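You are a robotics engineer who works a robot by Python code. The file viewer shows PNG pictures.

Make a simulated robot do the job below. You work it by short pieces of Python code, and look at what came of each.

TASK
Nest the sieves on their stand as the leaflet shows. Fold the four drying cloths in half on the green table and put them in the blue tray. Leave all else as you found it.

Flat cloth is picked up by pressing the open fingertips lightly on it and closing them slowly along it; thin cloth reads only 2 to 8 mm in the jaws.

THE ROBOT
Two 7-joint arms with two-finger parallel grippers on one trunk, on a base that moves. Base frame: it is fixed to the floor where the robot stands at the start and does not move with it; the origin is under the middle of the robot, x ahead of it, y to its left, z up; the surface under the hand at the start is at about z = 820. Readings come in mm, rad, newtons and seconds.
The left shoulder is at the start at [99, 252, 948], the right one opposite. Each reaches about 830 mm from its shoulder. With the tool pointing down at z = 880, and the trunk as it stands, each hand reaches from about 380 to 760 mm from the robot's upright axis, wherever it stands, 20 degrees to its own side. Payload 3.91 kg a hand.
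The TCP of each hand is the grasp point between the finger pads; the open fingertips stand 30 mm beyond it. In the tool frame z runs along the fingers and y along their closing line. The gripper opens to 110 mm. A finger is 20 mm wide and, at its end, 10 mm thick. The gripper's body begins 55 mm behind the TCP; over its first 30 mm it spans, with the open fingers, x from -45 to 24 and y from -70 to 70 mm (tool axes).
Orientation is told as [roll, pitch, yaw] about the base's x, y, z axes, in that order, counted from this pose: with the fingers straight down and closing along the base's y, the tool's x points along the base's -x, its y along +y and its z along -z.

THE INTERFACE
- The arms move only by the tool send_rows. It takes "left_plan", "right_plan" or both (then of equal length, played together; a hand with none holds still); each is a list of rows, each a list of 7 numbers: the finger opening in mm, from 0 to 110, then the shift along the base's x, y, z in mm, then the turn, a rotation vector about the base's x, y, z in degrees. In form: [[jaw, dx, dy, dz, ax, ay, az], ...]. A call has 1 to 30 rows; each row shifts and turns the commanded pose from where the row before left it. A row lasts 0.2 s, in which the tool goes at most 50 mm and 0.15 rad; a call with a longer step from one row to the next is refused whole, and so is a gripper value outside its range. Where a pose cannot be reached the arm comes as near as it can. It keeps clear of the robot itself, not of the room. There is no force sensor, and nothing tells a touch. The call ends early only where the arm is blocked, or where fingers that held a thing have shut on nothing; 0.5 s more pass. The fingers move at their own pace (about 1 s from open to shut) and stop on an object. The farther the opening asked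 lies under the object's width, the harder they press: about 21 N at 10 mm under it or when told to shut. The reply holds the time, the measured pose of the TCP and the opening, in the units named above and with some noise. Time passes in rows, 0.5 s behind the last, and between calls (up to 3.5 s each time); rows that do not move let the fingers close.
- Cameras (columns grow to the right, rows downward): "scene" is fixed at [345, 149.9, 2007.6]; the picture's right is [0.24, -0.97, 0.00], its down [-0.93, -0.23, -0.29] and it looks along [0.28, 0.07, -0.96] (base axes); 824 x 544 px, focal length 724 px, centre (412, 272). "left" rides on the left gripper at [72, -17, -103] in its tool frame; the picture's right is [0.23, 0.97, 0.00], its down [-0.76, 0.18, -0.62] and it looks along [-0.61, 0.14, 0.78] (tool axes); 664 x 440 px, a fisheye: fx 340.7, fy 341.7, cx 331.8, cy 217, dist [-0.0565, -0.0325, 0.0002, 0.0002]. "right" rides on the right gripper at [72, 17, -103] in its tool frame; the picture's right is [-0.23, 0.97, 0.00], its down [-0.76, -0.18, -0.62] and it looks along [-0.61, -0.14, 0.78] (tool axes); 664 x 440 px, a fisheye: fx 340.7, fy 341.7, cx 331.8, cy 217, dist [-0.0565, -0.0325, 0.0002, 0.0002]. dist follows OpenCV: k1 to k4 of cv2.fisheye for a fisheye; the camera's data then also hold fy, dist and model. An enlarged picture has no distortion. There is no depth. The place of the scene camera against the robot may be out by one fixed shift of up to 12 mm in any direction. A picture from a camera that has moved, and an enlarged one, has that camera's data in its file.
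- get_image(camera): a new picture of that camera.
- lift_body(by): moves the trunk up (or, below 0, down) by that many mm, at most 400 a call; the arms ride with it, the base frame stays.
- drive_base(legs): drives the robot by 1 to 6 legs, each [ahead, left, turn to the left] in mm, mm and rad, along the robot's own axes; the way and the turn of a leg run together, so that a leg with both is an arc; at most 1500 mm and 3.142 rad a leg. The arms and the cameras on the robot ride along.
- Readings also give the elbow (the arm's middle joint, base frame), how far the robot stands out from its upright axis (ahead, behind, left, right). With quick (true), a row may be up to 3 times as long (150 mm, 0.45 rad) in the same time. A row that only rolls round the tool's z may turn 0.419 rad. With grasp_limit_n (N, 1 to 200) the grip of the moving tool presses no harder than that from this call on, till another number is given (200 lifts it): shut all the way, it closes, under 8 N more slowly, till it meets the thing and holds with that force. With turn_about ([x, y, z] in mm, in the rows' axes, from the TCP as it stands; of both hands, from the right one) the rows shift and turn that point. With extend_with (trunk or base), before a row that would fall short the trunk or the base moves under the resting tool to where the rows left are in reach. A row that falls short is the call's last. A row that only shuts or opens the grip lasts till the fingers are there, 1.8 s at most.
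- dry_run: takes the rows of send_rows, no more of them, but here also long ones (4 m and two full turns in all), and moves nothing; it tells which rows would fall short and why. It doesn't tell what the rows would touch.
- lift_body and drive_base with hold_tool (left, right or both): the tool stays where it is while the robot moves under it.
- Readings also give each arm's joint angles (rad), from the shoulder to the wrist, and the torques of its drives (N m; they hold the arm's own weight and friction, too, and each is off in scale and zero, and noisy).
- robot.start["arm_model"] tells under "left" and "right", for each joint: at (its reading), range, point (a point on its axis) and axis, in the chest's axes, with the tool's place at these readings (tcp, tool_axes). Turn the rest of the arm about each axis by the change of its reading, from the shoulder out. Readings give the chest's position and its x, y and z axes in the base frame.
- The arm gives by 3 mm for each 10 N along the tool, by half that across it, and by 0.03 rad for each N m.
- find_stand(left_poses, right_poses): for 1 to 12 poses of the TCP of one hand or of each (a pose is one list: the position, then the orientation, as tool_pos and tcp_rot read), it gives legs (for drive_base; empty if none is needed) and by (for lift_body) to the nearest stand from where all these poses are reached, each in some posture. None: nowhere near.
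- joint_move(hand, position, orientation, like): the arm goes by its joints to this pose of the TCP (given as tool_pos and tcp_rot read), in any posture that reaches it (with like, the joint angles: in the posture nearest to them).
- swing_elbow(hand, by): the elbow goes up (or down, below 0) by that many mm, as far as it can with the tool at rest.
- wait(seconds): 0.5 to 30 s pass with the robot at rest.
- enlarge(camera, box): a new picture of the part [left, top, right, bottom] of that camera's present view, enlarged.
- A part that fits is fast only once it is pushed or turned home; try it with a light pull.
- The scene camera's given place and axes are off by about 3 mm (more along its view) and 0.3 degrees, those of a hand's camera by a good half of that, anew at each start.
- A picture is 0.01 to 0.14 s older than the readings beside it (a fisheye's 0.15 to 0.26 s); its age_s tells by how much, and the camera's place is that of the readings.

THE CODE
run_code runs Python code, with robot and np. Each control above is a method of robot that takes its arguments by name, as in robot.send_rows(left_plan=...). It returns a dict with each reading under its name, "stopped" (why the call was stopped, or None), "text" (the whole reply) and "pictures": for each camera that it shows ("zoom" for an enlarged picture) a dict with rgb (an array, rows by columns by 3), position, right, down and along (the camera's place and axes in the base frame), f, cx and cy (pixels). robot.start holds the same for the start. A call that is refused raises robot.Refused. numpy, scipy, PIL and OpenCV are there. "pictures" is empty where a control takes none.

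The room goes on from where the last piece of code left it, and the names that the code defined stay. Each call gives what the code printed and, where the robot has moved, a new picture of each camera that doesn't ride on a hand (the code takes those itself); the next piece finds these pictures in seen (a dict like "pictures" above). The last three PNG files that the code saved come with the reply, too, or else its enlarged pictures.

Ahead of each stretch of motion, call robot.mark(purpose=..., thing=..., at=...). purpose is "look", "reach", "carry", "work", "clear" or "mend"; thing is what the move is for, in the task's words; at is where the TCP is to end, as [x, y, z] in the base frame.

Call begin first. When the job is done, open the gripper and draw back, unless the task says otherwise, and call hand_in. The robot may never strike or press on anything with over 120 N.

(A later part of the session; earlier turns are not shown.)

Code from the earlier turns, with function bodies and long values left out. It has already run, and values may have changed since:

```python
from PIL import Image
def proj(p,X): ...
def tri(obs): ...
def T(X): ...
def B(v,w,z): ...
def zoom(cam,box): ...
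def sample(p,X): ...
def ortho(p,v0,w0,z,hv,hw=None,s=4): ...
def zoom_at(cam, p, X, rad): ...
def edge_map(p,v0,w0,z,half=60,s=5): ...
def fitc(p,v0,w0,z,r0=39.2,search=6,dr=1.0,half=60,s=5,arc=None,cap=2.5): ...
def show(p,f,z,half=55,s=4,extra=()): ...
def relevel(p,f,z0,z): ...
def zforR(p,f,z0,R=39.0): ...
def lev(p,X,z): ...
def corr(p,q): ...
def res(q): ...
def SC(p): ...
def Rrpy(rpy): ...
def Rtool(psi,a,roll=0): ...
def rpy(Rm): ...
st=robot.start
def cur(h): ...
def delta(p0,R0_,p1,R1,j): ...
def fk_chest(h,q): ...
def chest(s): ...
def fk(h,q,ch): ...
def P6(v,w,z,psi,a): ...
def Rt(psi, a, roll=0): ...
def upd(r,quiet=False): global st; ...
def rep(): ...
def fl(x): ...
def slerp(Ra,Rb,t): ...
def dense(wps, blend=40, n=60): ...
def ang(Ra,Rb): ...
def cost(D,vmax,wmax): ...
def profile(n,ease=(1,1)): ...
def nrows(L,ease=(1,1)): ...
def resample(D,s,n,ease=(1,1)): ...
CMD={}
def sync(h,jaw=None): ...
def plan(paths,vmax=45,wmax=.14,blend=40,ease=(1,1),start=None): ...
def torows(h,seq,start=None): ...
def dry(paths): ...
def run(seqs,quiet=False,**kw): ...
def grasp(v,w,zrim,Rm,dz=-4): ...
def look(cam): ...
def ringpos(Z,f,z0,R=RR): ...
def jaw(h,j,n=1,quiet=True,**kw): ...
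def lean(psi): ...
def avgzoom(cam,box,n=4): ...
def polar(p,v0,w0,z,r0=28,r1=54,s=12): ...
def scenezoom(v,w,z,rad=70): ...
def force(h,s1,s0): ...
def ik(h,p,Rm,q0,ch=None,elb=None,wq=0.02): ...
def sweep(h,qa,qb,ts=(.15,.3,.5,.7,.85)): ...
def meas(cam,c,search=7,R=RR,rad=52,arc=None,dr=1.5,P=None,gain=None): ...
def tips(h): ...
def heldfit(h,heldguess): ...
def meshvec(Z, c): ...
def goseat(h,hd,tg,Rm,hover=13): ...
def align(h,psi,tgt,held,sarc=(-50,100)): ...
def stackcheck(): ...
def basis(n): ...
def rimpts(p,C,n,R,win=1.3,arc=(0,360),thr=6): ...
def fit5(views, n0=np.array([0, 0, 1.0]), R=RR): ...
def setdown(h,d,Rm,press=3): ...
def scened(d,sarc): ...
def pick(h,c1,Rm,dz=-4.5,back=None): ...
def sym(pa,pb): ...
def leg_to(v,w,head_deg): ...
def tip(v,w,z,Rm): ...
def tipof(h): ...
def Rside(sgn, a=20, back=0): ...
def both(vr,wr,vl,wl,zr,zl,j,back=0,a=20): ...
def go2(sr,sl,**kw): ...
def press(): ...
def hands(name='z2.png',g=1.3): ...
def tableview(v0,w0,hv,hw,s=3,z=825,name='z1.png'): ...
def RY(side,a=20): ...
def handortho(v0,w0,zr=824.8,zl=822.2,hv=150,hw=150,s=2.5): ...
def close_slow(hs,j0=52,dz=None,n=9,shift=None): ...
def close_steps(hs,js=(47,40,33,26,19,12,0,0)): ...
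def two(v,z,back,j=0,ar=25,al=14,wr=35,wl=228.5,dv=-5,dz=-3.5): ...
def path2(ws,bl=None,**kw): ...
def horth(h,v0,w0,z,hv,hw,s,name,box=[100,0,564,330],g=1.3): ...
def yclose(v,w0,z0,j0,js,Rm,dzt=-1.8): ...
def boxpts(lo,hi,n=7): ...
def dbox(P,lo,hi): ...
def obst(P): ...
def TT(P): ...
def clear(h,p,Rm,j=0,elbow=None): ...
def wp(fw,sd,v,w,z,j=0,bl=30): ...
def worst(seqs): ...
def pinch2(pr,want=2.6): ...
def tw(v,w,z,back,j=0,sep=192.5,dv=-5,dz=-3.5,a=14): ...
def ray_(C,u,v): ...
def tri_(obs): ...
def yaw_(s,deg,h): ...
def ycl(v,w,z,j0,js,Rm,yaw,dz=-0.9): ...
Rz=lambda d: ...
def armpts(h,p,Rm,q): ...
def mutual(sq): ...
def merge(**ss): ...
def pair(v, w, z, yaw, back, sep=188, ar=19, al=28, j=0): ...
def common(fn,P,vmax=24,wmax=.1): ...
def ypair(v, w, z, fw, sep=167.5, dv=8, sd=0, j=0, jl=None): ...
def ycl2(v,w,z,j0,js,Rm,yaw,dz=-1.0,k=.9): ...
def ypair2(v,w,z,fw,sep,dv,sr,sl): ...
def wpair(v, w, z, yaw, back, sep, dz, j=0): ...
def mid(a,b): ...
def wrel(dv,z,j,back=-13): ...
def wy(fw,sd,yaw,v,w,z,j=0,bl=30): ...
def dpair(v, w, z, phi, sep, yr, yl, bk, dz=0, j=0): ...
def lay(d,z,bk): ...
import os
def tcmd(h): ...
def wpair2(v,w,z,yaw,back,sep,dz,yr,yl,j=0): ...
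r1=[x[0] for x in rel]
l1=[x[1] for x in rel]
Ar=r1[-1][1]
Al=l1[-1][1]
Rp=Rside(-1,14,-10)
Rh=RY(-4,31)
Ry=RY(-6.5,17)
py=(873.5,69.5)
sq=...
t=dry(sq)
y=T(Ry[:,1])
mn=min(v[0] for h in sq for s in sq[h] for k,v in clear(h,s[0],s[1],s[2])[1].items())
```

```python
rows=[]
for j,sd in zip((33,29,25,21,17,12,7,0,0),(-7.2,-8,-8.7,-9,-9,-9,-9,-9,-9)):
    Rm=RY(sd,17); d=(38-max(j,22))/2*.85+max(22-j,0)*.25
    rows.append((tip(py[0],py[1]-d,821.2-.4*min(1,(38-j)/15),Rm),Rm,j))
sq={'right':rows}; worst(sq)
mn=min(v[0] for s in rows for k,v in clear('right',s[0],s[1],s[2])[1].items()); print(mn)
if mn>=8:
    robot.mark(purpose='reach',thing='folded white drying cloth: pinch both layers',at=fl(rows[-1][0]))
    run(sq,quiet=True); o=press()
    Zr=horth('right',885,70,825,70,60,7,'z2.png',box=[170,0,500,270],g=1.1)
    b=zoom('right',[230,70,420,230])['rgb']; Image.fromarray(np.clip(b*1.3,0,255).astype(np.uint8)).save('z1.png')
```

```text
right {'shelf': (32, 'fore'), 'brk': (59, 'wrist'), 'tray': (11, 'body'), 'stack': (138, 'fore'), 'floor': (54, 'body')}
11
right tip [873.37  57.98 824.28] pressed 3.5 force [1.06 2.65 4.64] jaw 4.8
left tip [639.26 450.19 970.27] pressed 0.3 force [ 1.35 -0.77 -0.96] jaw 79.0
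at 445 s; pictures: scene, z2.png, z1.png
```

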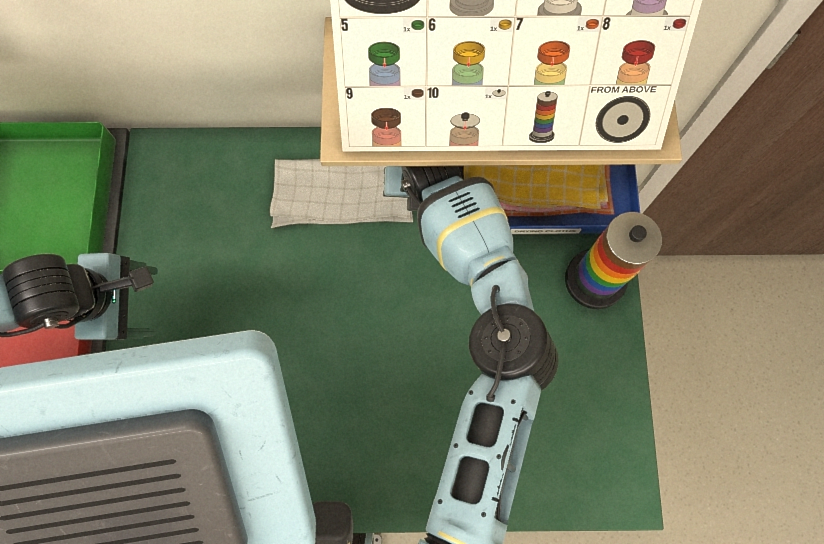

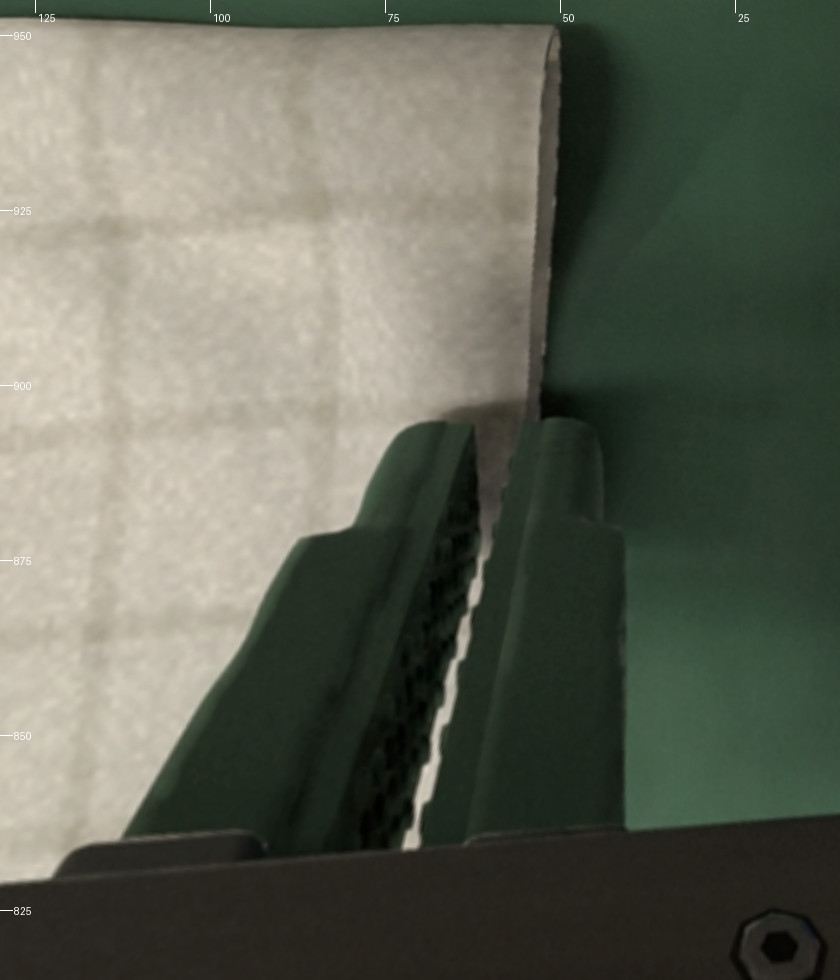

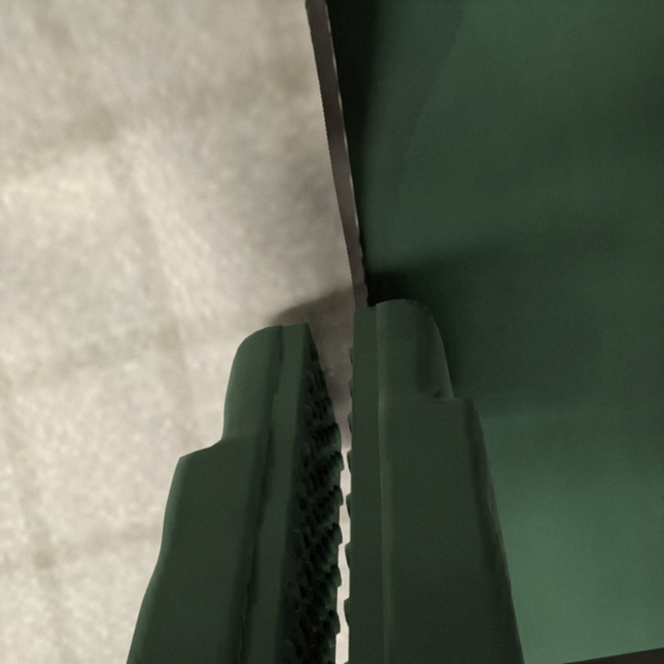

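```python
Ry=RY(-4.3,17); py=(870,67.5)
R1=RY(-8,17); R2=RY(-6,17)
sq={'right':[(tip(873.5,58,827,R1),R1,8),(tip(873,60,832,R1),R1,18),(tip(872,64,833,R2),R2,28),(tip(871,67,832,Ry),Ry,35),(tip(*py,827,Ry),Ry,36),(tip(*py,821.6,Ry),Ry,36)]}
worst(sq)
mn=min(v[0] for s in sq['right'] for k,v in clear('right',s[0],s[1],s[2])[1].items()); print(mn)
if mn>=10:
    robot.mark(purpose='mend',thing='folded white drying cloth: set the fingers anew',at=fl(sq['right'][-1][0]))
    run(sq); o=press()
    Zr=horth('right',885,70,823,40,45,10,'z2.png',box=[220,60,450,260],g=1.1)
```

```text
right {'shelf': (20, 'wrist'), 'brk': (51, 'wrist'), 'tray': (19, 'body'), 'stack': (140, 'fore'), 'floor': (61, 'body')}
19
left tcp [ 633.73  447.77 1001.4 ] jaw 79.0 elb [ 459.21  757.05 1257.2 ] q [ 2.56  0.77 -2.07  2.07 -1.37  1.   -0.39]
right tcp [871.06  64.74 855.  ] jaw 35.2 elb [ 544.44  -60.36 1131.  ] q [ 2.04  0.38 -2.01  0.93 -1.38  0.94  0.55]
t 446.6 base [91.5, 322.4, 0.236] chest [ 208.59  293.38 1149.9 ] bow 26.4 out [770.0, 290.0, 540.0, 430.0] [-404.0, 110.0]
right err [ 0.27 -0.39  1.88] rot [-0.04  0.04 -0.3 ]
right tip [870.25  67.1  823.48] pressed 1.9 force [-1.01  1.17  2.25] jaw 35.2
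left tip [639.36 450.17 970.37] pressed 0.4 force [ 0.73 -0.74 -0.26] jaw 79.0
at 447 s; pictures: scene, z2.png
```

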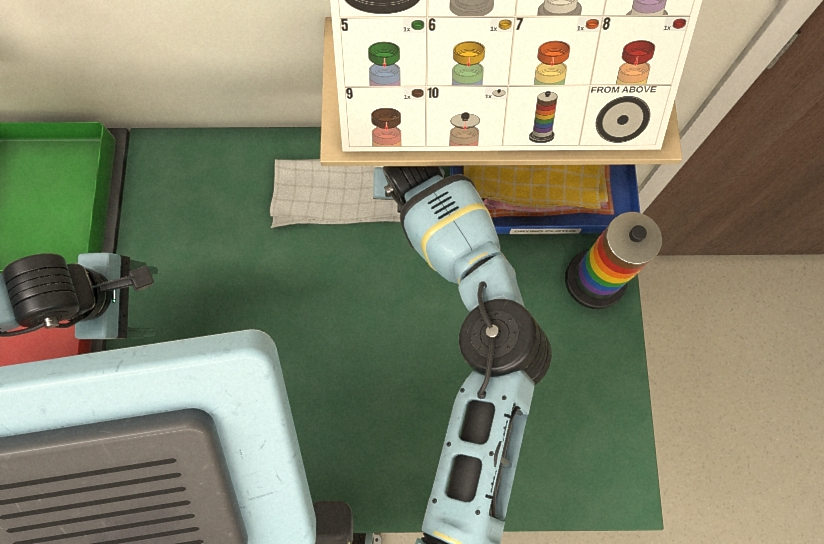

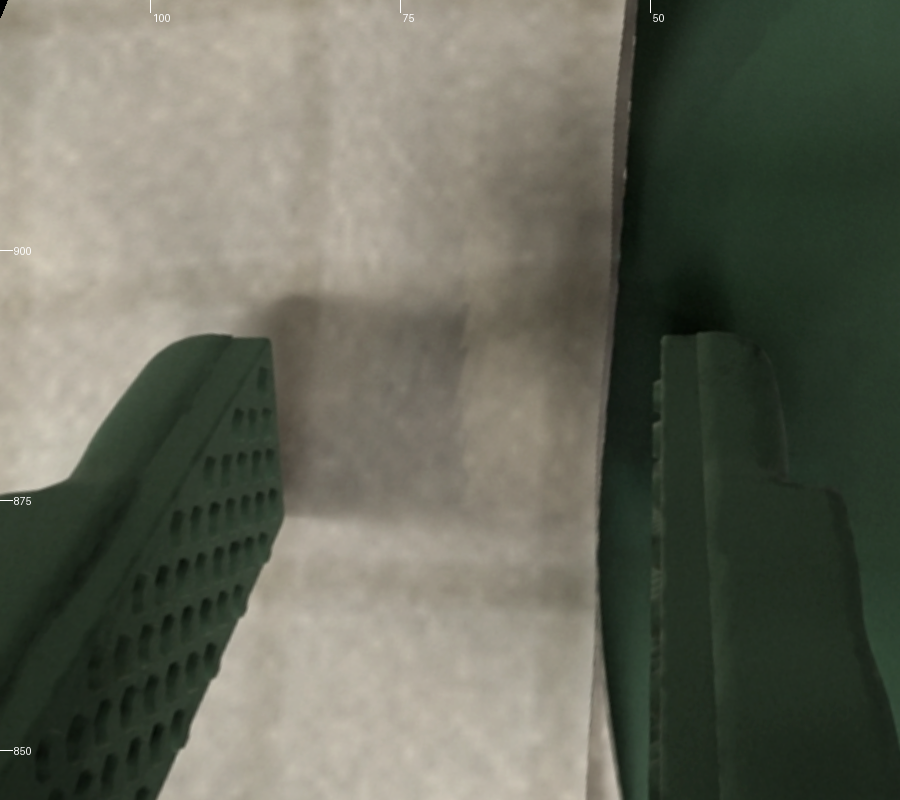

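```python
rows=[]
for j in (32,28,24,20):
    d=(36-j)/2*.8
    rows.append((tip(py[0],py[1]-d,820.4,Ry),Ry,j))
robot.mark(purpose='reach',thing='folded white drying cloth: pinch both layers',at=fl(tip(py[0],py[1]-11,820.4,Ry)))
run({'right':rows},quiet=True); o=press()
Zr=horth('right',885,70,823,55,45,8,'z2.png',box=[200,20,470,280],g=1.1)
b=zoom('right',[230,70,420,230])['rgb']; Image.fromarray(np.clip(b*1.3,0,255).astype(np.uint8)).save('z1.png')
```

```text
right tip [870.06  64.05 822.79] pressed 2.4 force [0.66 4.87 3.87] jaw 20.5
left tip [639.35 450.58 970.07] pressed 0.1 force [ 1.54 -1.79 -1.81] jaw 79.0
at 448 s; pictures: scene, z2.png, z1.png
```

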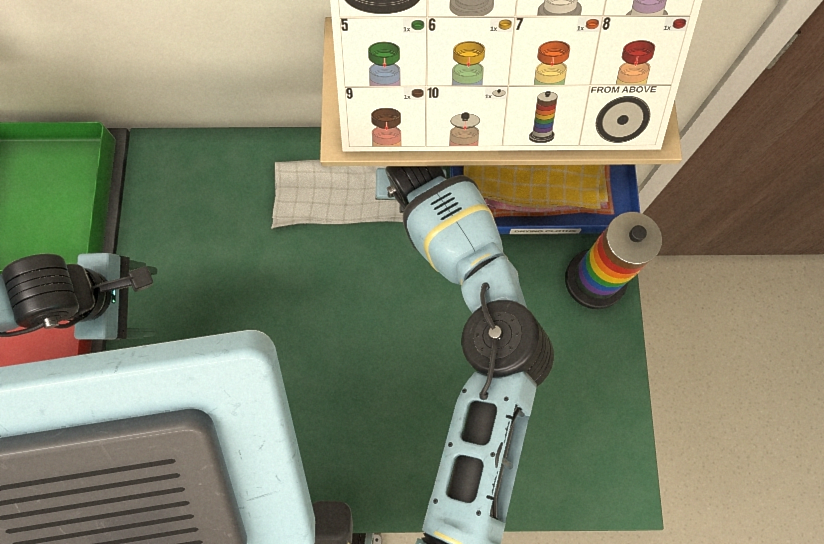

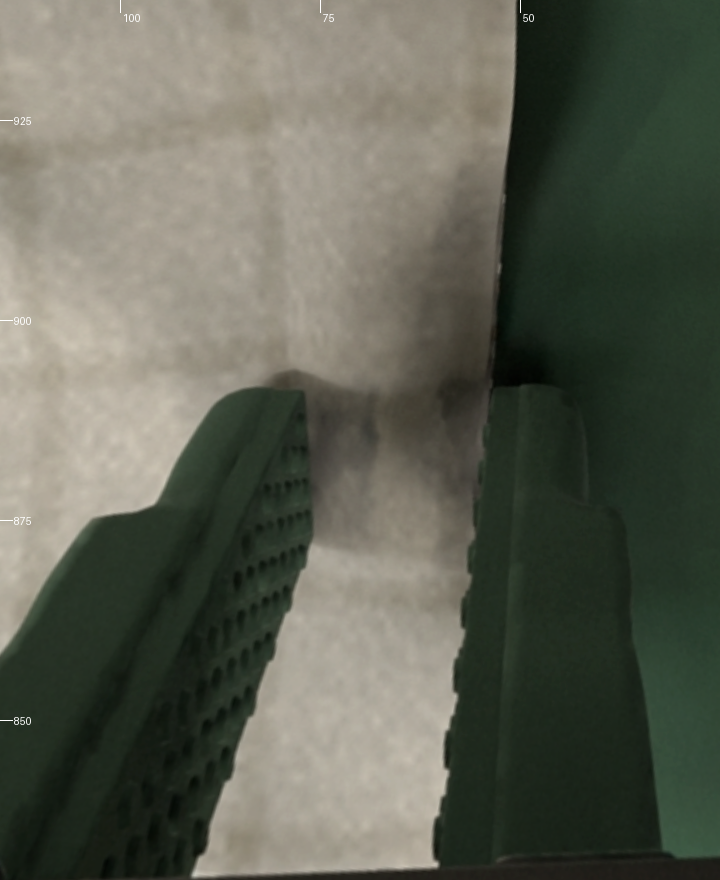

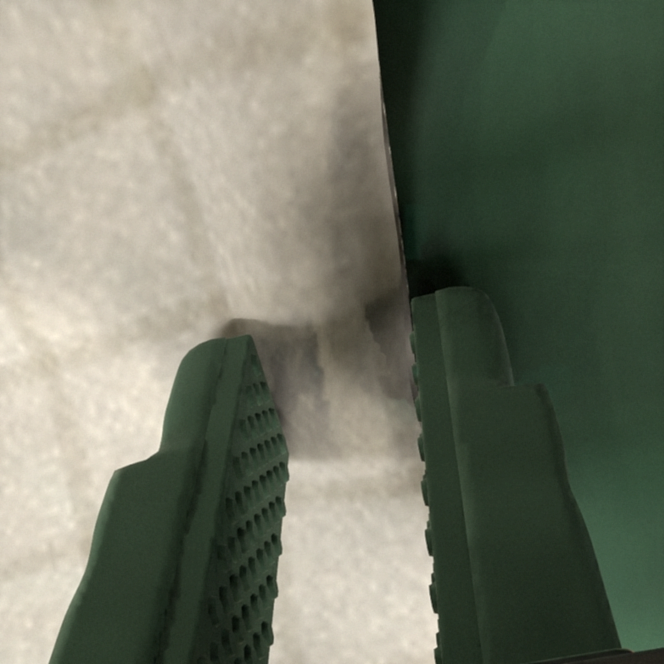

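```python
import linecache
fn=ycl.__code__.co_filename; print(fn, wp.__code__.co_filename, ycl2.__code__.co_filename, wy.__code__.co_filename)
import re
pat=re.sub(r'\d+','{}',fn); print(pat)
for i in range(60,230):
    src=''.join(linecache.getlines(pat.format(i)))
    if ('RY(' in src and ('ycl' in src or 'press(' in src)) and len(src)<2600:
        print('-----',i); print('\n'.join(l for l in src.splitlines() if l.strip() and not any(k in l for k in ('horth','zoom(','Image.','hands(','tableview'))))
```

```text
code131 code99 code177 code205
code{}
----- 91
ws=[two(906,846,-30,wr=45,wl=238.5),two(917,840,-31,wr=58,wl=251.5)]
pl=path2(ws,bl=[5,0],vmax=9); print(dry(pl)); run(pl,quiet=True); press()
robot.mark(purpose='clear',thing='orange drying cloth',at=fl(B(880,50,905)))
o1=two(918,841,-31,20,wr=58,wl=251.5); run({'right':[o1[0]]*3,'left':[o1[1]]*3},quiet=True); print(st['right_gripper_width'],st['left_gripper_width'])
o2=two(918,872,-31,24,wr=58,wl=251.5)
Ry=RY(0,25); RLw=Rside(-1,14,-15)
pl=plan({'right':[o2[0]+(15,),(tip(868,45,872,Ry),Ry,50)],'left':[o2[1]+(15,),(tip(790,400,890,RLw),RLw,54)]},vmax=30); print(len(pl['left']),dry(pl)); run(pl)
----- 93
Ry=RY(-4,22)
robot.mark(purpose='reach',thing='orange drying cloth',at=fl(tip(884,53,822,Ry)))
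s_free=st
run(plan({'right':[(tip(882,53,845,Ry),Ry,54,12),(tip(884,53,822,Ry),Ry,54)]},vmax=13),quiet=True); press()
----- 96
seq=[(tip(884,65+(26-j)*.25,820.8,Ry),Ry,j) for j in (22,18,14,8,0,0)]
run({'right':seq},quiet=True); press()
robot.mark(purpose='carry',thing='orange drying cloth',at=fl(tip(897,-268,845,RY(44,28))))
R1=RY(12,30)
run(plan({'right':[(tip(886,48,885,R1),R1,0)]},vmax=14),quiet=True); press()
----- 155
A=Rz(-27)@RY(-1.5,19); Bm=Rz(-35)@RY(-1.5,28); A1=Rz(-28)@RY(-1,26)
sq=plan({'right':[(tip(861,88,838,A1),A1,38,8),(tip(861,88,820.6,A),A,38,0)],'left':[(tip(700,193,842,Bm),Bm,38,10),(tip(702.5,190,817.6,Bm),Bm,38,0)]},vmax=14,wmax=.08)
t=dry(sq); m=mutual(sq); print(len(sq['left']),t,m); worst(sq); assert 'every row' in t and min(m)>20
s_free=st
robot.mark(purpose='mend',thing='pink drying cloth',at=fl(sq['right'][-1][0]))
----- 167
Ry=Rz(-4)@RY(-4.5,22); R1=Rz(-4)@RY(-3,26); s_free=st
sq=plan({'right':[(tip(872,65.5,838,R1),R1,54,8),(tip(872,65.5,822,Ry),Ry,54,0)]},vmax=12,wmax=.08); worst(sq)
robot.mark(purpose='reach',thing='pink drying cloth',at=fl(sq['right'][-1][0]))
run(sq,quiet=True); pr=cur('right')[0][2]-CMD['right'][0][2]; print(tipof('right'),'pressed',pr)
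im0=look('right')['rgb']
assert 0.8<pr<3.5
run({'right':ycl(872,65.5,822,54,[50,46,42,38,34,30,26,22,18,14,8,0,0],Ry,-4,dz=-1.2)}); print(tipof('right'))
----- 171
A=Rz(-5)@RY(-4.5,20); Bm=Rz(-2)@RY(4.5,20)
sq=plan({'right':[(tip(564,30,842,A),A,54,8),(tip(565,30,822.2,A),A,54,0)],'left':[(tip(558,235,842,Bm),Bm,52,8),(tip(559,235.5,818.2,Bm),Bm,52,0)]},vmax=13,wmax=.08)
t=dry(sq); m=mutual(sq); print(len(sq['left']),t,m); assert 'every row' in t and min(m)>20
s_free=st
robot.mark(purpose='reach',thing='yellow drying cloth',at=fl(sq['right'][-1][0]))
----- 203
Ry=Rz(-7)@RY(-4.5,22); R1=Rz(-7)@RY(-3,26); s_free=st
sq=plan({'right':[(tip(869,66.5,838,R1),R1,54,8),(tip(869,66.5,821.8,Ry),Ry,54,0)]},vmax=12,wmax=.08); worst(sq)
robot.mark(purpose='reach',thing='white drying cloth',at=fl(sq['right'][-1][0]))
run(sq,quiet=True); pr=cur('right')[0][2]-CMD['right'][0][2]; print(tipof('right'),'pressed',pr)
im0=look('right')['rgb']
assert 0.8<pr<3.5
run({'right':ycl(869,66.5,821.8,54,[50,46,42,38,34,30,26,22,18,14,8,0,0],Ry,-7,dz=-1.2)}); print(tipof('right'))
at 448 s; pictures: none, as the robot has not moved
```

```python
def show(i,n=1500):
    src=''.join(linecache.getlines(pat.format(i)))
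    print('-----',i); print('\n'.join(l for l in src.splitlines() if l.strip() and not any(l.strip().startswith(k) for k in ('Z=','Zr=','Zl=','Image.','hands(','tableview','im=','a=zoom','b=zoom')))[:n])
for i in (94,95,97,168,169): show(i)
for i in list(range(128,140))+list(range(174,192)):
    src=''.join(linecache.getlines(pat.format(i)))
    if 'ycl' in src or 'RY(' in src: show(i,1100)
```

```text
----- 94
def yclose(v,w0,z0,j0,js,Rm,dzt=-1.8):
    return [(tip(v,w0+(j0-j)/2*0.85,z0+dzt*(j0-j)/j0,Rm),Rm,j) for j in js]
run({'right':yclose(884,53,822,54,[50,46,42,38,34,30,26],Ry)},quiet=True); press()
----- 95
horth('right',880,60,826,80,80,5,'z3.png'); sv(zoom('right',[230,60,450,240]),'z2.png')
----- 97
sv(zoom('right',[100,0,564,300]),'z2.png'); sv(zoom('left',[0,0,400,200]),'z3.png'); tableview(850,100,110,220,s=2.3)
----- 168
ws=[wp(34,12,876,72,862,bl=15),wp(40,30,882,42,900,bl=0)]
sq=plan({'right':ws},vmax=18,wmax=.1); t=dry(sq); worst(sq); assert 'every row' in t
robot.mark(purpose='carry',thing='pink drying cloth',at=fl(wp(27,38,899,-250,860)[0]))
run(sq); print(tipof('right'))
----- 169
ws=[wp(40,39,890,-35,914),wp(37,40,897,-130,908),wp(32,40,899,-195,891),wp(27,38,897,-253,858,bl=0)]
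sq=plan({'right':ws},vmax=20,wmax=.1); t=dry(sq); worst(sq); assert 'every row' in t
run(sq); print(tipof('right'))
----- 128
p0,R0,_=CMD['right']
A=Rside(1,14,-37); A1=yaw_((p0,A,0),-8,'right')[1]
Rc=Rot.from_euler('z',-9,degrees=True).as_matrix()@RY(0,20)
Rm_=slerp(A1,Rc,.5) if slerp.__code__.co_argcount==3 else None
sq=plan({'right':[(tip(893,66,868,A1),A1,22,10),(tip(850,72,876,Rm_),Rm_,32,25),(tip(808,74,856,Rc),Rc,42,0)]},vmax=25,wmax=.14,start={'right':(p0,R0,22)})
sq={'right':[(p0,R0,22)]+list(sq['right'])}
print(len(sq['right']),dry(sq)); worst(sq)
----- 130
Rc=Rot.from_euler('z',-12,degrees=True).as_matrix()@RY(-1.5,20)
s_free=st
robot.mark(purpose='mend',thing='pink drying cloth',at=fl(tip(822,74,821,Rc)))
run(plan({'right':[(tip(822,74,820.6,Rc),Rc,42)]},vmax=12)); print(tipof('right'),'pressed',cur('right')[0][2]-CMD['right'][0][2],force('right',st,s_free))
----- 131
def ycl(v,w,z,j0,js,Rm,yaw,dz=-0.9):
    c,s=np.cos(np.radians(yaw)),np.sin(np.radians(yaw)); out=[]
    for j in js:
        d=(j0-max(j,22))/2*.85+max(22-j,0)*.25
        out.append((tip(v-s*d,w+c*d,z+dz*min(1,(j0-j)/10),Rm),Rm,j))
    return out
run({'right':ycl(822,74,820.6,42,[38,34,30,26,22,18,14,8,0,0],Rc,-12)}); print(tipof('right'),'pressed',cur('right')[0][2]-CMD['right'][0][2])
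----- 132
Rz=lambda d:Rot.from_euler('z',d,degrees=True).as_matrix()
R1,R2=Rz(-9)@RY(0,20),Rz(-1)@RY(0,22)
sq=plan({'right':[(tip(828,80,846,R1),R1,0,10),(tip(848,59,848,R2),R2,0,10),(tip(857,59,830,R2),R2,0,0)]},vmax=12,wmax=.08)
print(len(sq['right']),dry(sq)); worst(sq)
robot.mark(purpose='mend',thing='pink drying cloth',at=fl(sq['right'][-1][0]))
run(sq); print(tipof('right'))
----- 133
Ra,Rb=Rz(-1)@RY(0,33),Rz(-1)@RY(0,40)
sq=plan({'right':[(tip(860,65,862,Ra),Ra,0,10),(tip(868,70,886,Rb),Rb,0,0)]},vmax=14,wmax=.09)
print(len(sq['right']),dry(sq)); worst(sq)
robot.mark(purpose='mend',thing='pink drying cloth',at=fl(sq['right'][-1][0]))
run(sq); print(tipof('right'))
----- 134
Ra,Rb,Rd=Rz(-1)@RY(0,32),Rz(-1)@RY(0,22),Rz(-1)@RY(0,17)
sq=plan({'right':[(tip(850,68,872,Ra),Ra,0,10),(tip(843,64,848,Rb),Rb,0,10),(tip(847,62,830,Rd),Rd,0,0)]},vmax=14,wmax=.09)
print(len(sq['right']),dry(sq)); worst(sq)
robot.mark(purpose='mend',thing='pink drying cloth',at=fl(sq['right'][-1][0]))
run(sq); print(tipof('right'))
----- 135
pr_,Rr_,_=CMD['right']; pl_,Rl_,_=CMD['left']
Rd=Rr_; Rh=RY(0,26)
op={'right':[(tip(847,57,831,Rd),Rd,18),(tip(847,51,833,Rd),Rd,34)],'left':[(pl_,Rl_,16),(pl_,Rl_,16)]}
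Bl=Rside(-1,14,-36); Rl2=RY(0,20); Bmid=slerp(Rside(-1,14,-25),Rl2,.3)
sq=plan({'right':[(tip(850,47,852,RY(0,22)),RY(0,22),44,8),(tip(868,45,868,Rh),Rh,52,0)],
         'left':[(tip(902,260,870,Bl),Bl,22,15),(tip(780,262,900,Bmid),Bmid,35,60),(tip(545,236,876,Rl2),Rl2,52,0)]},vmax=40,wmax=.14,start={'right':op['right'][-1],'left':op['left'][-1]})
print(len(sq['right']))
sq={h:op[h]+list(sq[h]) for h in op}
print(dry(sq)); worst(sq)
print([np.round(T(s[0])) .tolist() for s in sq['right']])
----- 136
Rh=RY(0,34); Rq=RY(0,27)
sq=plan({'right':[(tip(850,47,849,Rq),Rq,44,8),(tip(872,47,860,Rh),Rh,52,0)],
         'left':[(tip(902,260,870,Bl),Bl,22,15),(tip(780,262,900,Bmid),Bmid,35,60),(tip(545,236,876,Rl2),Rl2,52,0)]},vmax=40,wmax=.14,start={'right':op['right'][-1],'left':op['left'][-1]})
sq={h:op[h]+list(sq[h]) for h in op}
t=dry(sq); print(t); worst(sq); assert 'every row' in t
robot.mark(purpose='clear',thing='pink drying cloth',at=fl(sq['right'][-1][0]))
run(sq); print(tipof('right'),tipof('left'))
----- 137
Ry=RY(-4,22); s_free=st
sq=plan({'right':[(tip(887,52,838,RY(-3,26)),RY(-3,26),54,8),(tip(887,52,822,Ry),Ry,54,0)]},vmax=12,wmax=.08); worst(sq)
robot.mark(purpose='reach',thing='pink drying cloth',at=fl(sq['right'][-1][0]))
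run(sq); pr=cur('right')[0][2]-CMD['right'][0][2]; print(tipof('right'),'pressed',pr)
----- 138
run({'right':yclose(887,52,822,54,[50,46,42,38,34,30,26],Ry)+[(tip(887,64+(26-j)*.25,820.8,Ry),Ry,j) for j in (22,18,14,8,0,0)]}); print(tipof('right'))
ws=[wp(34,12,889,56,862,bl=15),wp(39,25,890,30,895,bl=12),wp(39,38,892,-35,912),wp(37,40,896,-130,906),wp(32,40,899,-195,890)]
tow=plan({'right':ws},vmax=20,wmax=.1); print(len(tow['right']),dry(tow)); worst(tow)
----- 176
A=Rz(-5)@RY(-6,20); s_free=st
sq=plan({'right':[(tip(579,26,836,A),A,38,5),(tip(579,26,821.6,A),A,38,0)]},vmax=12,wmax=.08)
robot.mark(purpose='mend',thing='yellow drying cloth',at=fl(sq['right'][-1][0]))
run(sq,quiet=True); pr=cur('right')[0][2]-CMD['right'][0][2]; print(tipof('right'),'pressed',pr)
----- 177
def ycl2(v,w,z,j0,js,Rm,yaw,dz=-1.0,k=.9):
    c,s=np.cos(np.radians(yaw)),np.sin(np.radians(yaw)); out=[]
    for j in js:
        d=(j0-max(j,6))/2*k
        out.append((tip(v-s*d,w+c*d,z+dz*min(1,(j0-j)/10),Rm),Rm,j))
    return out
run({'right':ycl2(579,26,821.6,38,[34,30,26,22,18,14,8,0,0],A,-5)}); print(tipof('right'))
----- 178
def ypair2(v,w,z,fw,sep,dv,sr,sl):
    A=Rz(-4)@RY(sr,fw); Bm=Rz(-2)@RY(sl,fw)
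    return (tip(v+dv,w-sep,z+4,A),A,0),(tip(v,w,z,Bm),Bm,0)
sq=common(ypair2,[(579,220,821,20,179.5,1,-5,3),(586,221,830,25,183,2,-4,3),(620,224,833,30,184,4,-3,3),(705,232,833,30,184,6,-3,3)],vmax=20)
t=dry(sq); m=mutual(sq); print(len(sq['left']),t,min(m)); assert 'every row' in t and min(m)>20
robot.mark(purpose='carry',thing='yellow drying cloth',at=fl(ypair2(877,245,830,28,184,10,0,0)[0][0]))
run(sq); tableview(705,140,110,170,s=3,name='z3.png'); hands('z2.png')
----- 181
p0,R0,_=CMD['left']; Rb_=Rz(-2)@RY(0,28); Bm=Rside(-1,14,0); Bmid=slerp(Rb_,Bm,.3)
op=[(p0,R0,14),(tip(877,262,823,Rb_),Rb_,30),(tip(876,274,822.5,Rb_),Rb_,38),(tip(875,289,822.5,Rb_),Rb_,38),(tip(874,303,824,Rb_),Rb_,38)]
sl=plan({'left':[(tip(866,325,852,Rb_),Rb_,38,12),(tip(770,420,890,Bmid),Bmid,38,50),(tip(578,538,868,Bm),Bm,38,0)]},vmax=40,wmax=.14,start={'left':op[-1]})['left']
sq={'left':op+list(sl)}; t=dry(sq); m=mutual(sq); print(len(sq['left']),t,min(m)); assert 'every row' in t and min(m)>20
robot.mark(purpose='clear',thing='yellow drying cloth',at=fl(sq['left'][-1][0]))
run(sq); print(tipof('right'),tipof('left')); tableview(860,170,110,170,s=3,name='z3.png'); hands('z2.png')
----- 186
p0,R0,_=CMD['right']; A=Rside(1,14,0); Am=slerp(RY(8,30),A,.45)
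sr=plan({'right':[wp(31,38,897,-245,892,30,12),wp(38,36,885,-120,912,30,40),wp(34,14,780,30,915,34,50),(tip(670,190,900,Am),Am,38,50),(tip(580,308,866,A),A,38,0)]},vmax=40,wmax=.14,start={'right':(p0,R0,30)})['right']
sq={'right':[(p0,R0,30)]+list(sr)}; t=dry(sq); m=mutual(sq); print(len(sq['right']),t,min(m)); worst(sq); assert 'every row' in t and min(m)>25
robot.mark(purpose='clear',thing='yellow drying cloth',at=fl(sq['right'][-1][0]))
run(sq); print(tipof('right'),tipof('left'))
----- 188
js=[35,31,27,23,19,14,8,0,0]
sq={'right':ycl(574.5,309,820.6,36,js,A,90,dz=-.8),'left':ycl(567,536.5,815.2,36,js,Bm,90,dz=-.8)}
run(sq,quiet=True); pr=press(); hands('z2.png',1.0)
at 448 s; pictures: none, as the robot has not moved
```

```python
Ry2=RY(-3.0,18); py=(872,68.5); R1=RY(-3.7,17.5)
sq={'right':[(tip(870,63,827,Ry),Ry,22),(tip(871,65.5,832,R1),R1,32),(tip(872,68,832,Ry2),Ry2,41),(tip(*py,827,Ry2),Ry2,42),(tip(*py,821.0,Ry2),Ry2,42)]}
mn=min(v[0] for s in sq['right'] for k,v in clear('right',s[0],s[1],s[2])[1].items()); print(mn)
if mn>=10:
    robot.mark(purpose='mend',thing='folded white drying cloth: set the fingers anew',at=fl(sq['right'][-1][0]))
    run(sq); o=press()
    Zr=horth('right',885,70,823,55,45,8,'z2.png',box=[200,20,470,280],g=1.1)
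```

```text
19
left tcp [ 633.82  447.75 1001.3 ] jaw 79.0 elb [ 459.26  756.84 1257.  ] q [ 2.56  0.77 -2.07  2.07 -1.37  1.   -0.39]
right tcp [872.54  66.54 854.6 ] jaw 41.1 elb [ 544.95  -57.91 1132.3 ] q [ 2.04  0.38 -2.02  0.93 -1.41  0.93  0.57]
t 449.1 base [91.5, 322.4, 0.236] chest [ 208.78  293.33 1149.9 ] bow 26.4 out [770.0, 290.0, 540.0, 420.0] [-404.0, 110.0]
right err [ 0.3  -0.3   2.02] rot [-0.01  0.27  0.02]
right tip [872.15  68.23 823.02] pressed 2.0 force [ 2.92  1.95 -0.19] jaw 41.1
left tip [639.45 450.14 970.27] pressed 0.3 force [ 0.97 -0.7  -0.4 ] jaw 79.0
at 449 s; pictures: scene, z2.png
```

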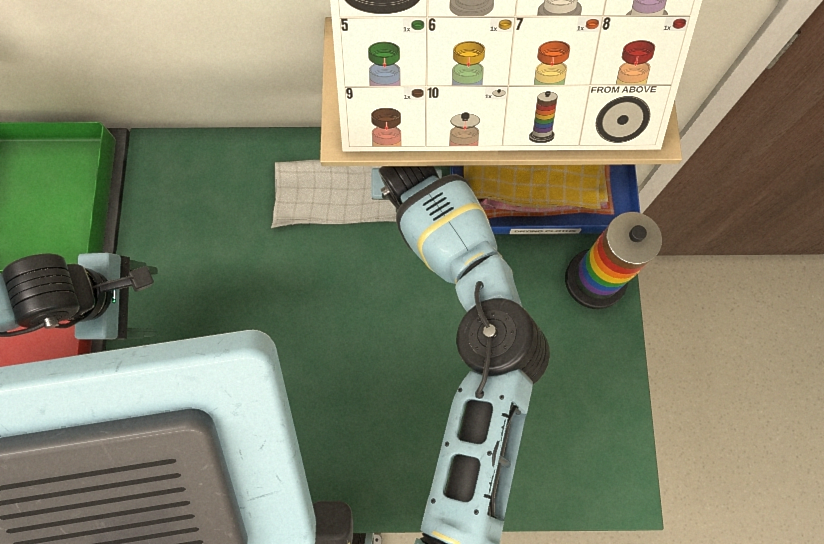

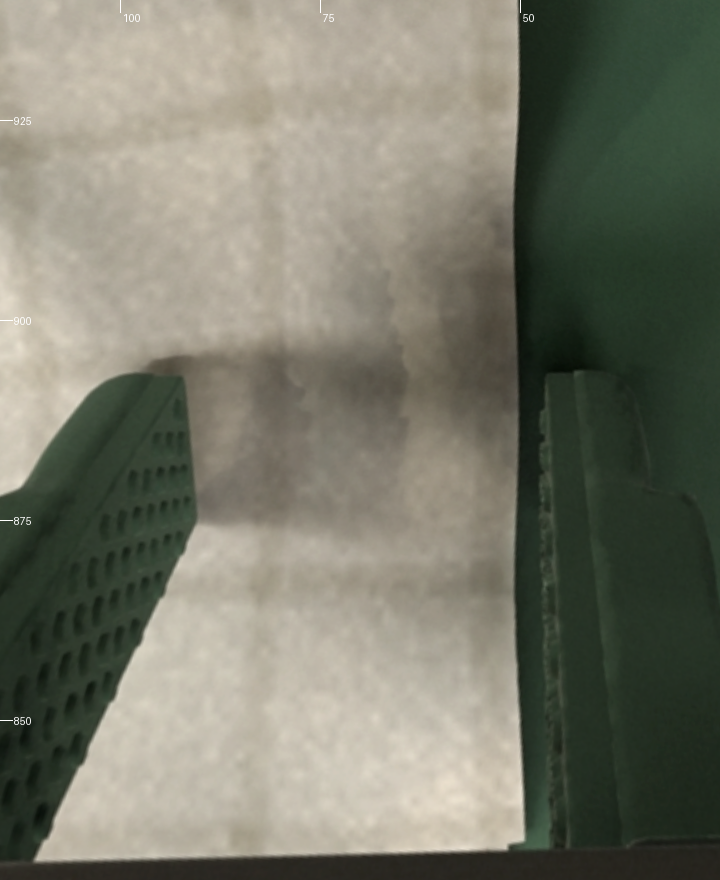

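```python
robot.mark(purpose='reach',thing='folded white drying cloth: pinch both layers',at=fl(tip(py[0],py[1]+14,820,Ry2)))
rows=[(tip(py[0],py[1]+(42-j)/2*.95,821-min(1,(42-j)/10),Ry2),Ry2,j) for j in (38,34,30,26,22)]
run({'right':rows},quiet=True); o=press()
Zr=horth('right',885,75,823,55,45,8,'z2.png',box=[200,20,470,280],g=1.1)
b=zoom('right',[230,50,440,250])['rgb']; Image.fromarray(np.clip(b*1.3,0,255).astype(np.uint8)).save('z1.png')
```

```text
right tip [872.61  76.68 823.02] pressed 3.0 force [5.42 0.92 1.3 ] jaw 20.5
left tip [639.55 450.12 970.07] pressed 0.1 force [ 1.54 -1.41 -1.65] jaw 79.0
at 451 s; pictures: scene, z2.png, z1.png
```

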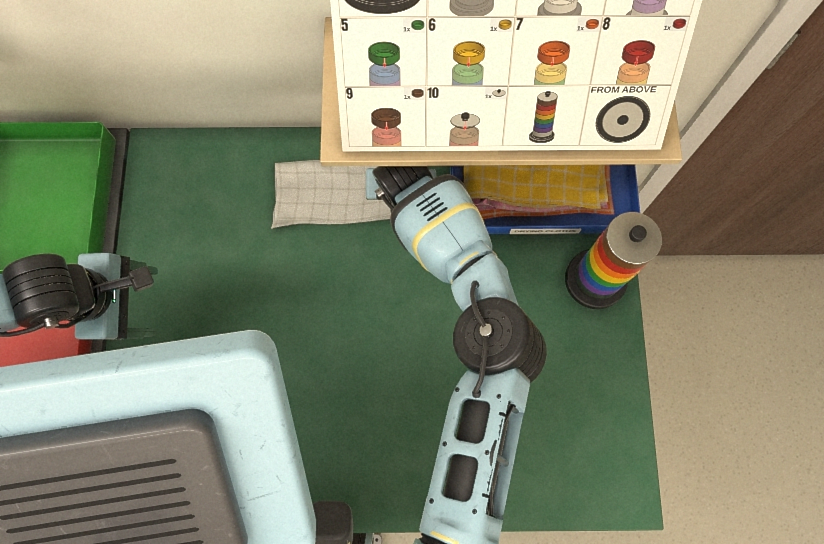

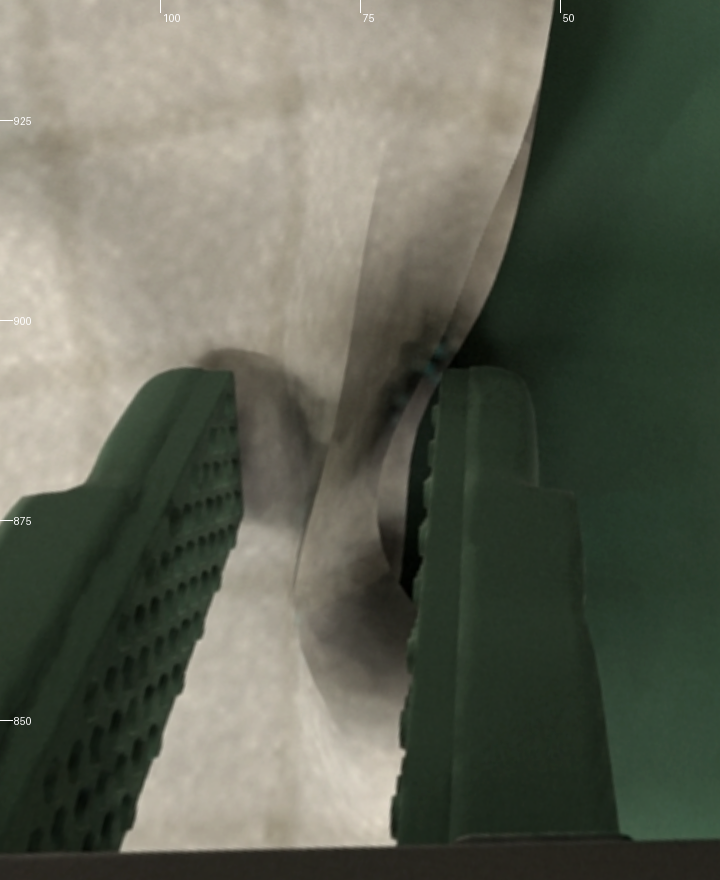

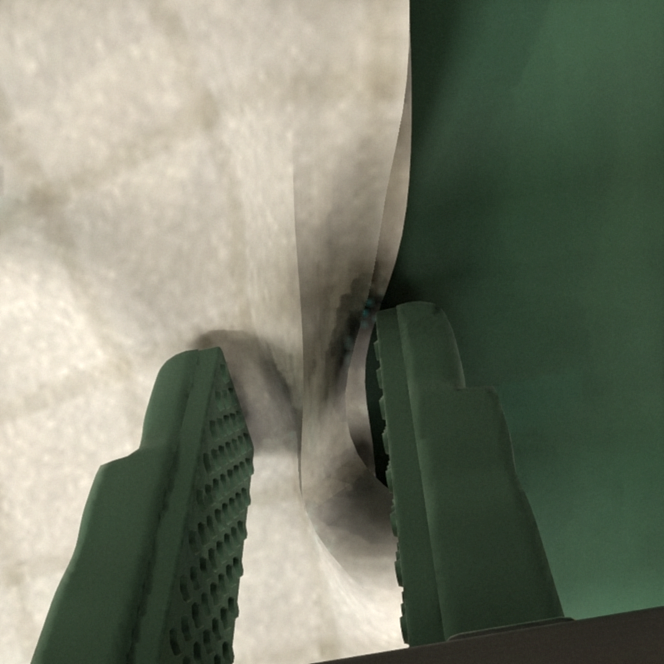

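```python
wc=py[1]+9.5
rows=[(tip(py[0],wc+(22-j)*.3,820,Ry2),Ry2,j) for j in (17,12,7,0,0)]
run({'right':rows},quiet=True); o=press()
b0=zoom('right',[230,50,440,250])['rgb']
a=tipof('right'); j=st['right_gripper_width']
if 3.5<j<10.5:
    sq=plan({'right':[wp(25,4,873,a[1]-2,842,bl=0)]},vmax=9,wmax=.07); worst(sq)
    mn=min(v[0] for s in sq['right'] for k,v in clear('right',s[0],s[1],s[2])[1].items()); print(mn)
    if mn>=14:
        robot.mark(purpose='carry',thing='folded white drying cloth',at=fl(wp(27,39,888,-258,870)[0]))
        run(sq,quiet=True); o=press()
b=zoom('right',[170,0,500,300])['rgb']; Image.fromarray(np.clip(np.hstack([b0,b])*1.25,0,255).astype(np.uint8)).save('z1.png')
Z=tableview(880,172,110,180,s=3.5,name='z2.png')
```

```text
right tip [872.44  82.18 823.52] pressed 3.5 force [-2.25 -1.2   6.25] jaw 8.1
left tip [639.24 449.68 970.37] pressed 0.4 force [ 1.8  -2.45 -2.17] jaw 79.0
right {'shelf': (20, 'wrist'), 'brk': (38, 'cam'), 'tray': (30, 'body'), 'stack': (163, 'fore'), 'floor': (63, 'body')}
20
right tip [873.01  79.53 842.28] pressed 0.3 force [-1.48  2.87 -0.09] jaw 2.6
left tip [639.84 450.05 969.87] pressed -0.1 force [ 1.22 -0.78 -0.83] jaw 79.0
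at 453 s; pictures: scene, z1.png, z2.png
```

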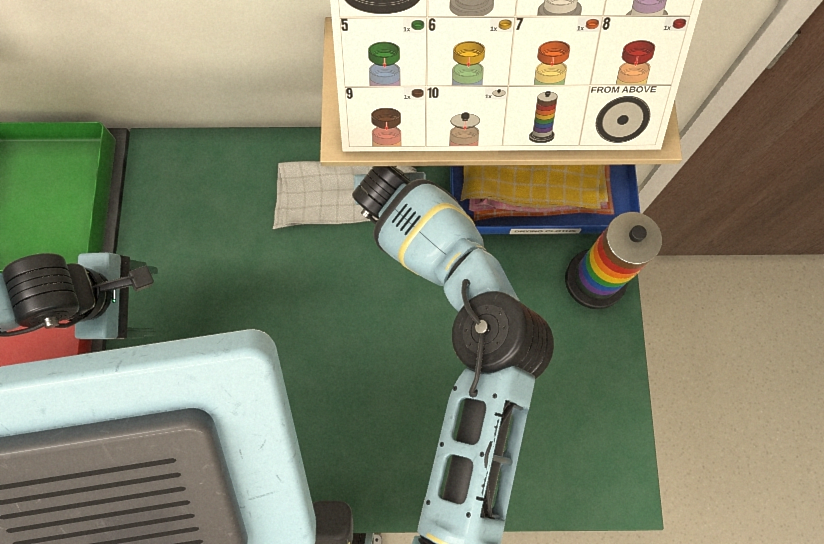

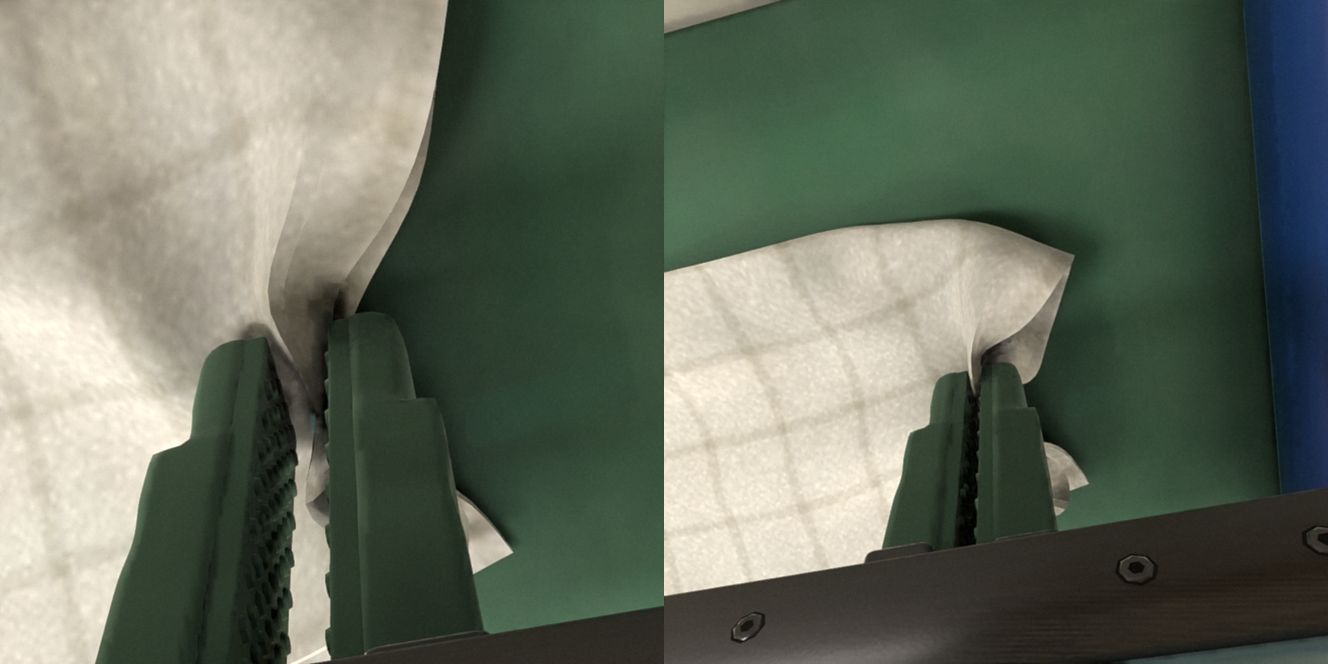

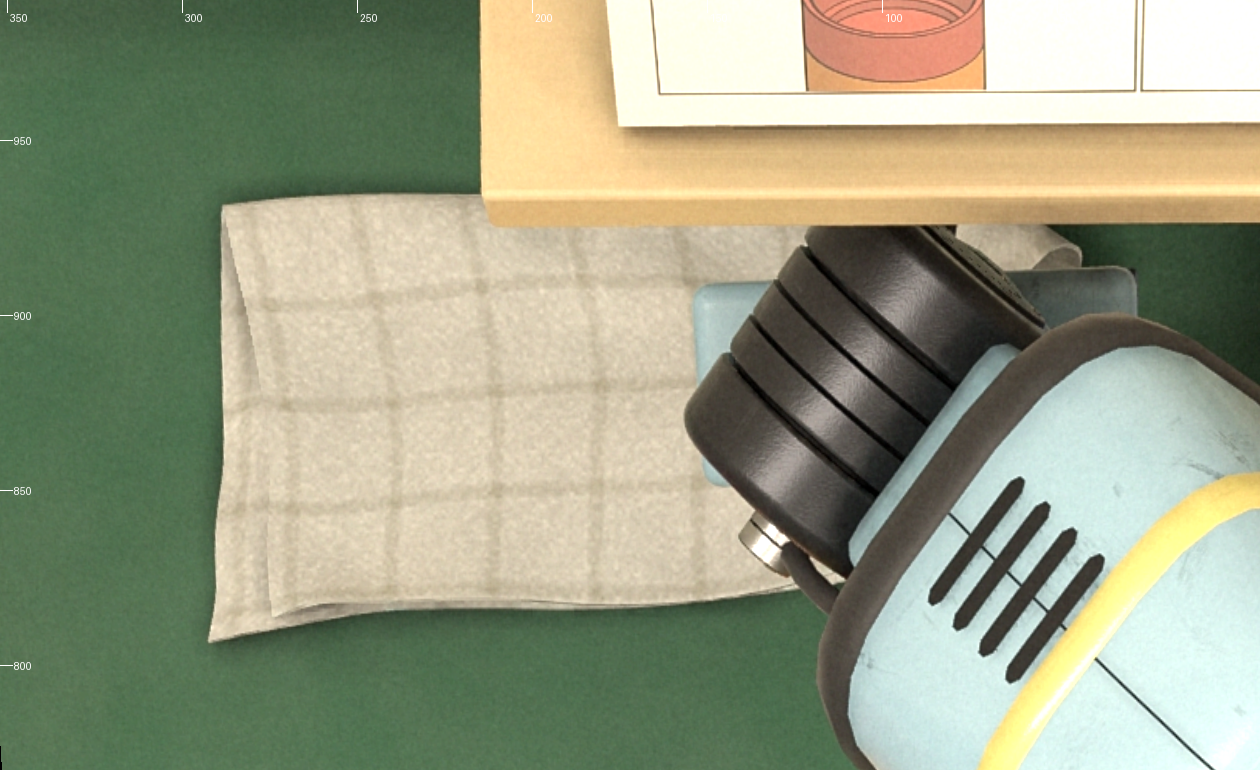

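```python
Ra=CMD['right'][1]; Rb=RY(1,22); Rh=RY(-2,28); Rl=Rz(50)@Rside(-1,26,0)
rr=[(tip(873,79,837,Ra),Ra,6),(tip(873,78,834,Rb),Rb,16),(tip(873,75,833,Rb),Rb,28),(tip(873,72,834,Rb),Rb,40),(tip(872,71,839,Rb),Rb,48),(tip(869,71,845,slerp(Rb,Rh,.6)),slerp(Rb,Rh,.6),52),(tip(866,71,848,Rh),Rh,54)]
sl=plan({'left':[(tip(790,300,885,slerp(Rp,Rl,.75)),slerp(Rp,Rl,.75),15,40),(tip(846,256,846,Rl),Rl,0,20)]},vmax=42,wmax=.14)['left']
sq=merge(right=rr,left=list(sl)); print(len(sq['left'])); worst(sq); print(min(mutual(sq))); t=dry(sq); print(t)
mn=min(v[0] for h in sq for s in sq[h] for k,v in clear(h,s[0],s[1],s[2])[1].items()); print(mn)
if t.startswith('every') and mn>=14 and min(mutual(sq))>25:
    robot.mark(purpose='mend',thing='folded white drying cloth: put its top layer back',at=fl(sq['left'][-1][0]))
    run(sq); s_free=st
    Zr=horth('right',882,85,825,80,75,5.5,'z1.png',box=[100,0,514,300],g=1.1)
    Zl=horth('left',882,235,822,80,75,5.5,'z3.png',box=[100,0,564,330],g=1.0)
    Image.fromarray(np.hstack([np.array(Image.open('z3.png')),np.array(Image.open('z1.png'))])).save('z2.png')
    os.remove('z3.png'); os.remove('z1.png')
```

```text
10
right {'shelf': (18, 'wrist'), 'brk': (43, 'cam'), 'tray': (35, 'body'), 'stack': (143, 'fore'), 'floor': (68, 'body')}
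left {'shelf': (96, 'cam'), 'brk': (95, 'cam'), 'tray': (228, 'body'), 'stack': (431, 'body'), 'floor': (86, 'body')}
70
every row is in reach
18
left tcp [842.42 258.29 877.3 ] jaw 0.0 elb [ 561.32  511.12 1137.  ] q [ 2.06 -0.01 -2.02  0.88 -1.32  0.8   0.18]
right tcp [860.45  69.33 879.1 ] jaw 55.0 elb [ 532.72  -86.51 1172.1 ] q [ 2.19  0.46 -2.17  1.25 -1.65  0.75  0.92]
t 455.6 base [91.5, 322.4, 0.236] chest [ 209.19  293.34 1150.  ] bow 26.4 out [730.0, 290.0, 320.0, 460.0] [-404.0, 110.0]
right err [-0.29 -0.59 -0.06] rot [-0.09  0.06 -0.07]
left err [-0.39 -0.38 -0.05] rot [-0.19  0.21 -0.13]
at 456 s; pictures: scene, z2.png
```

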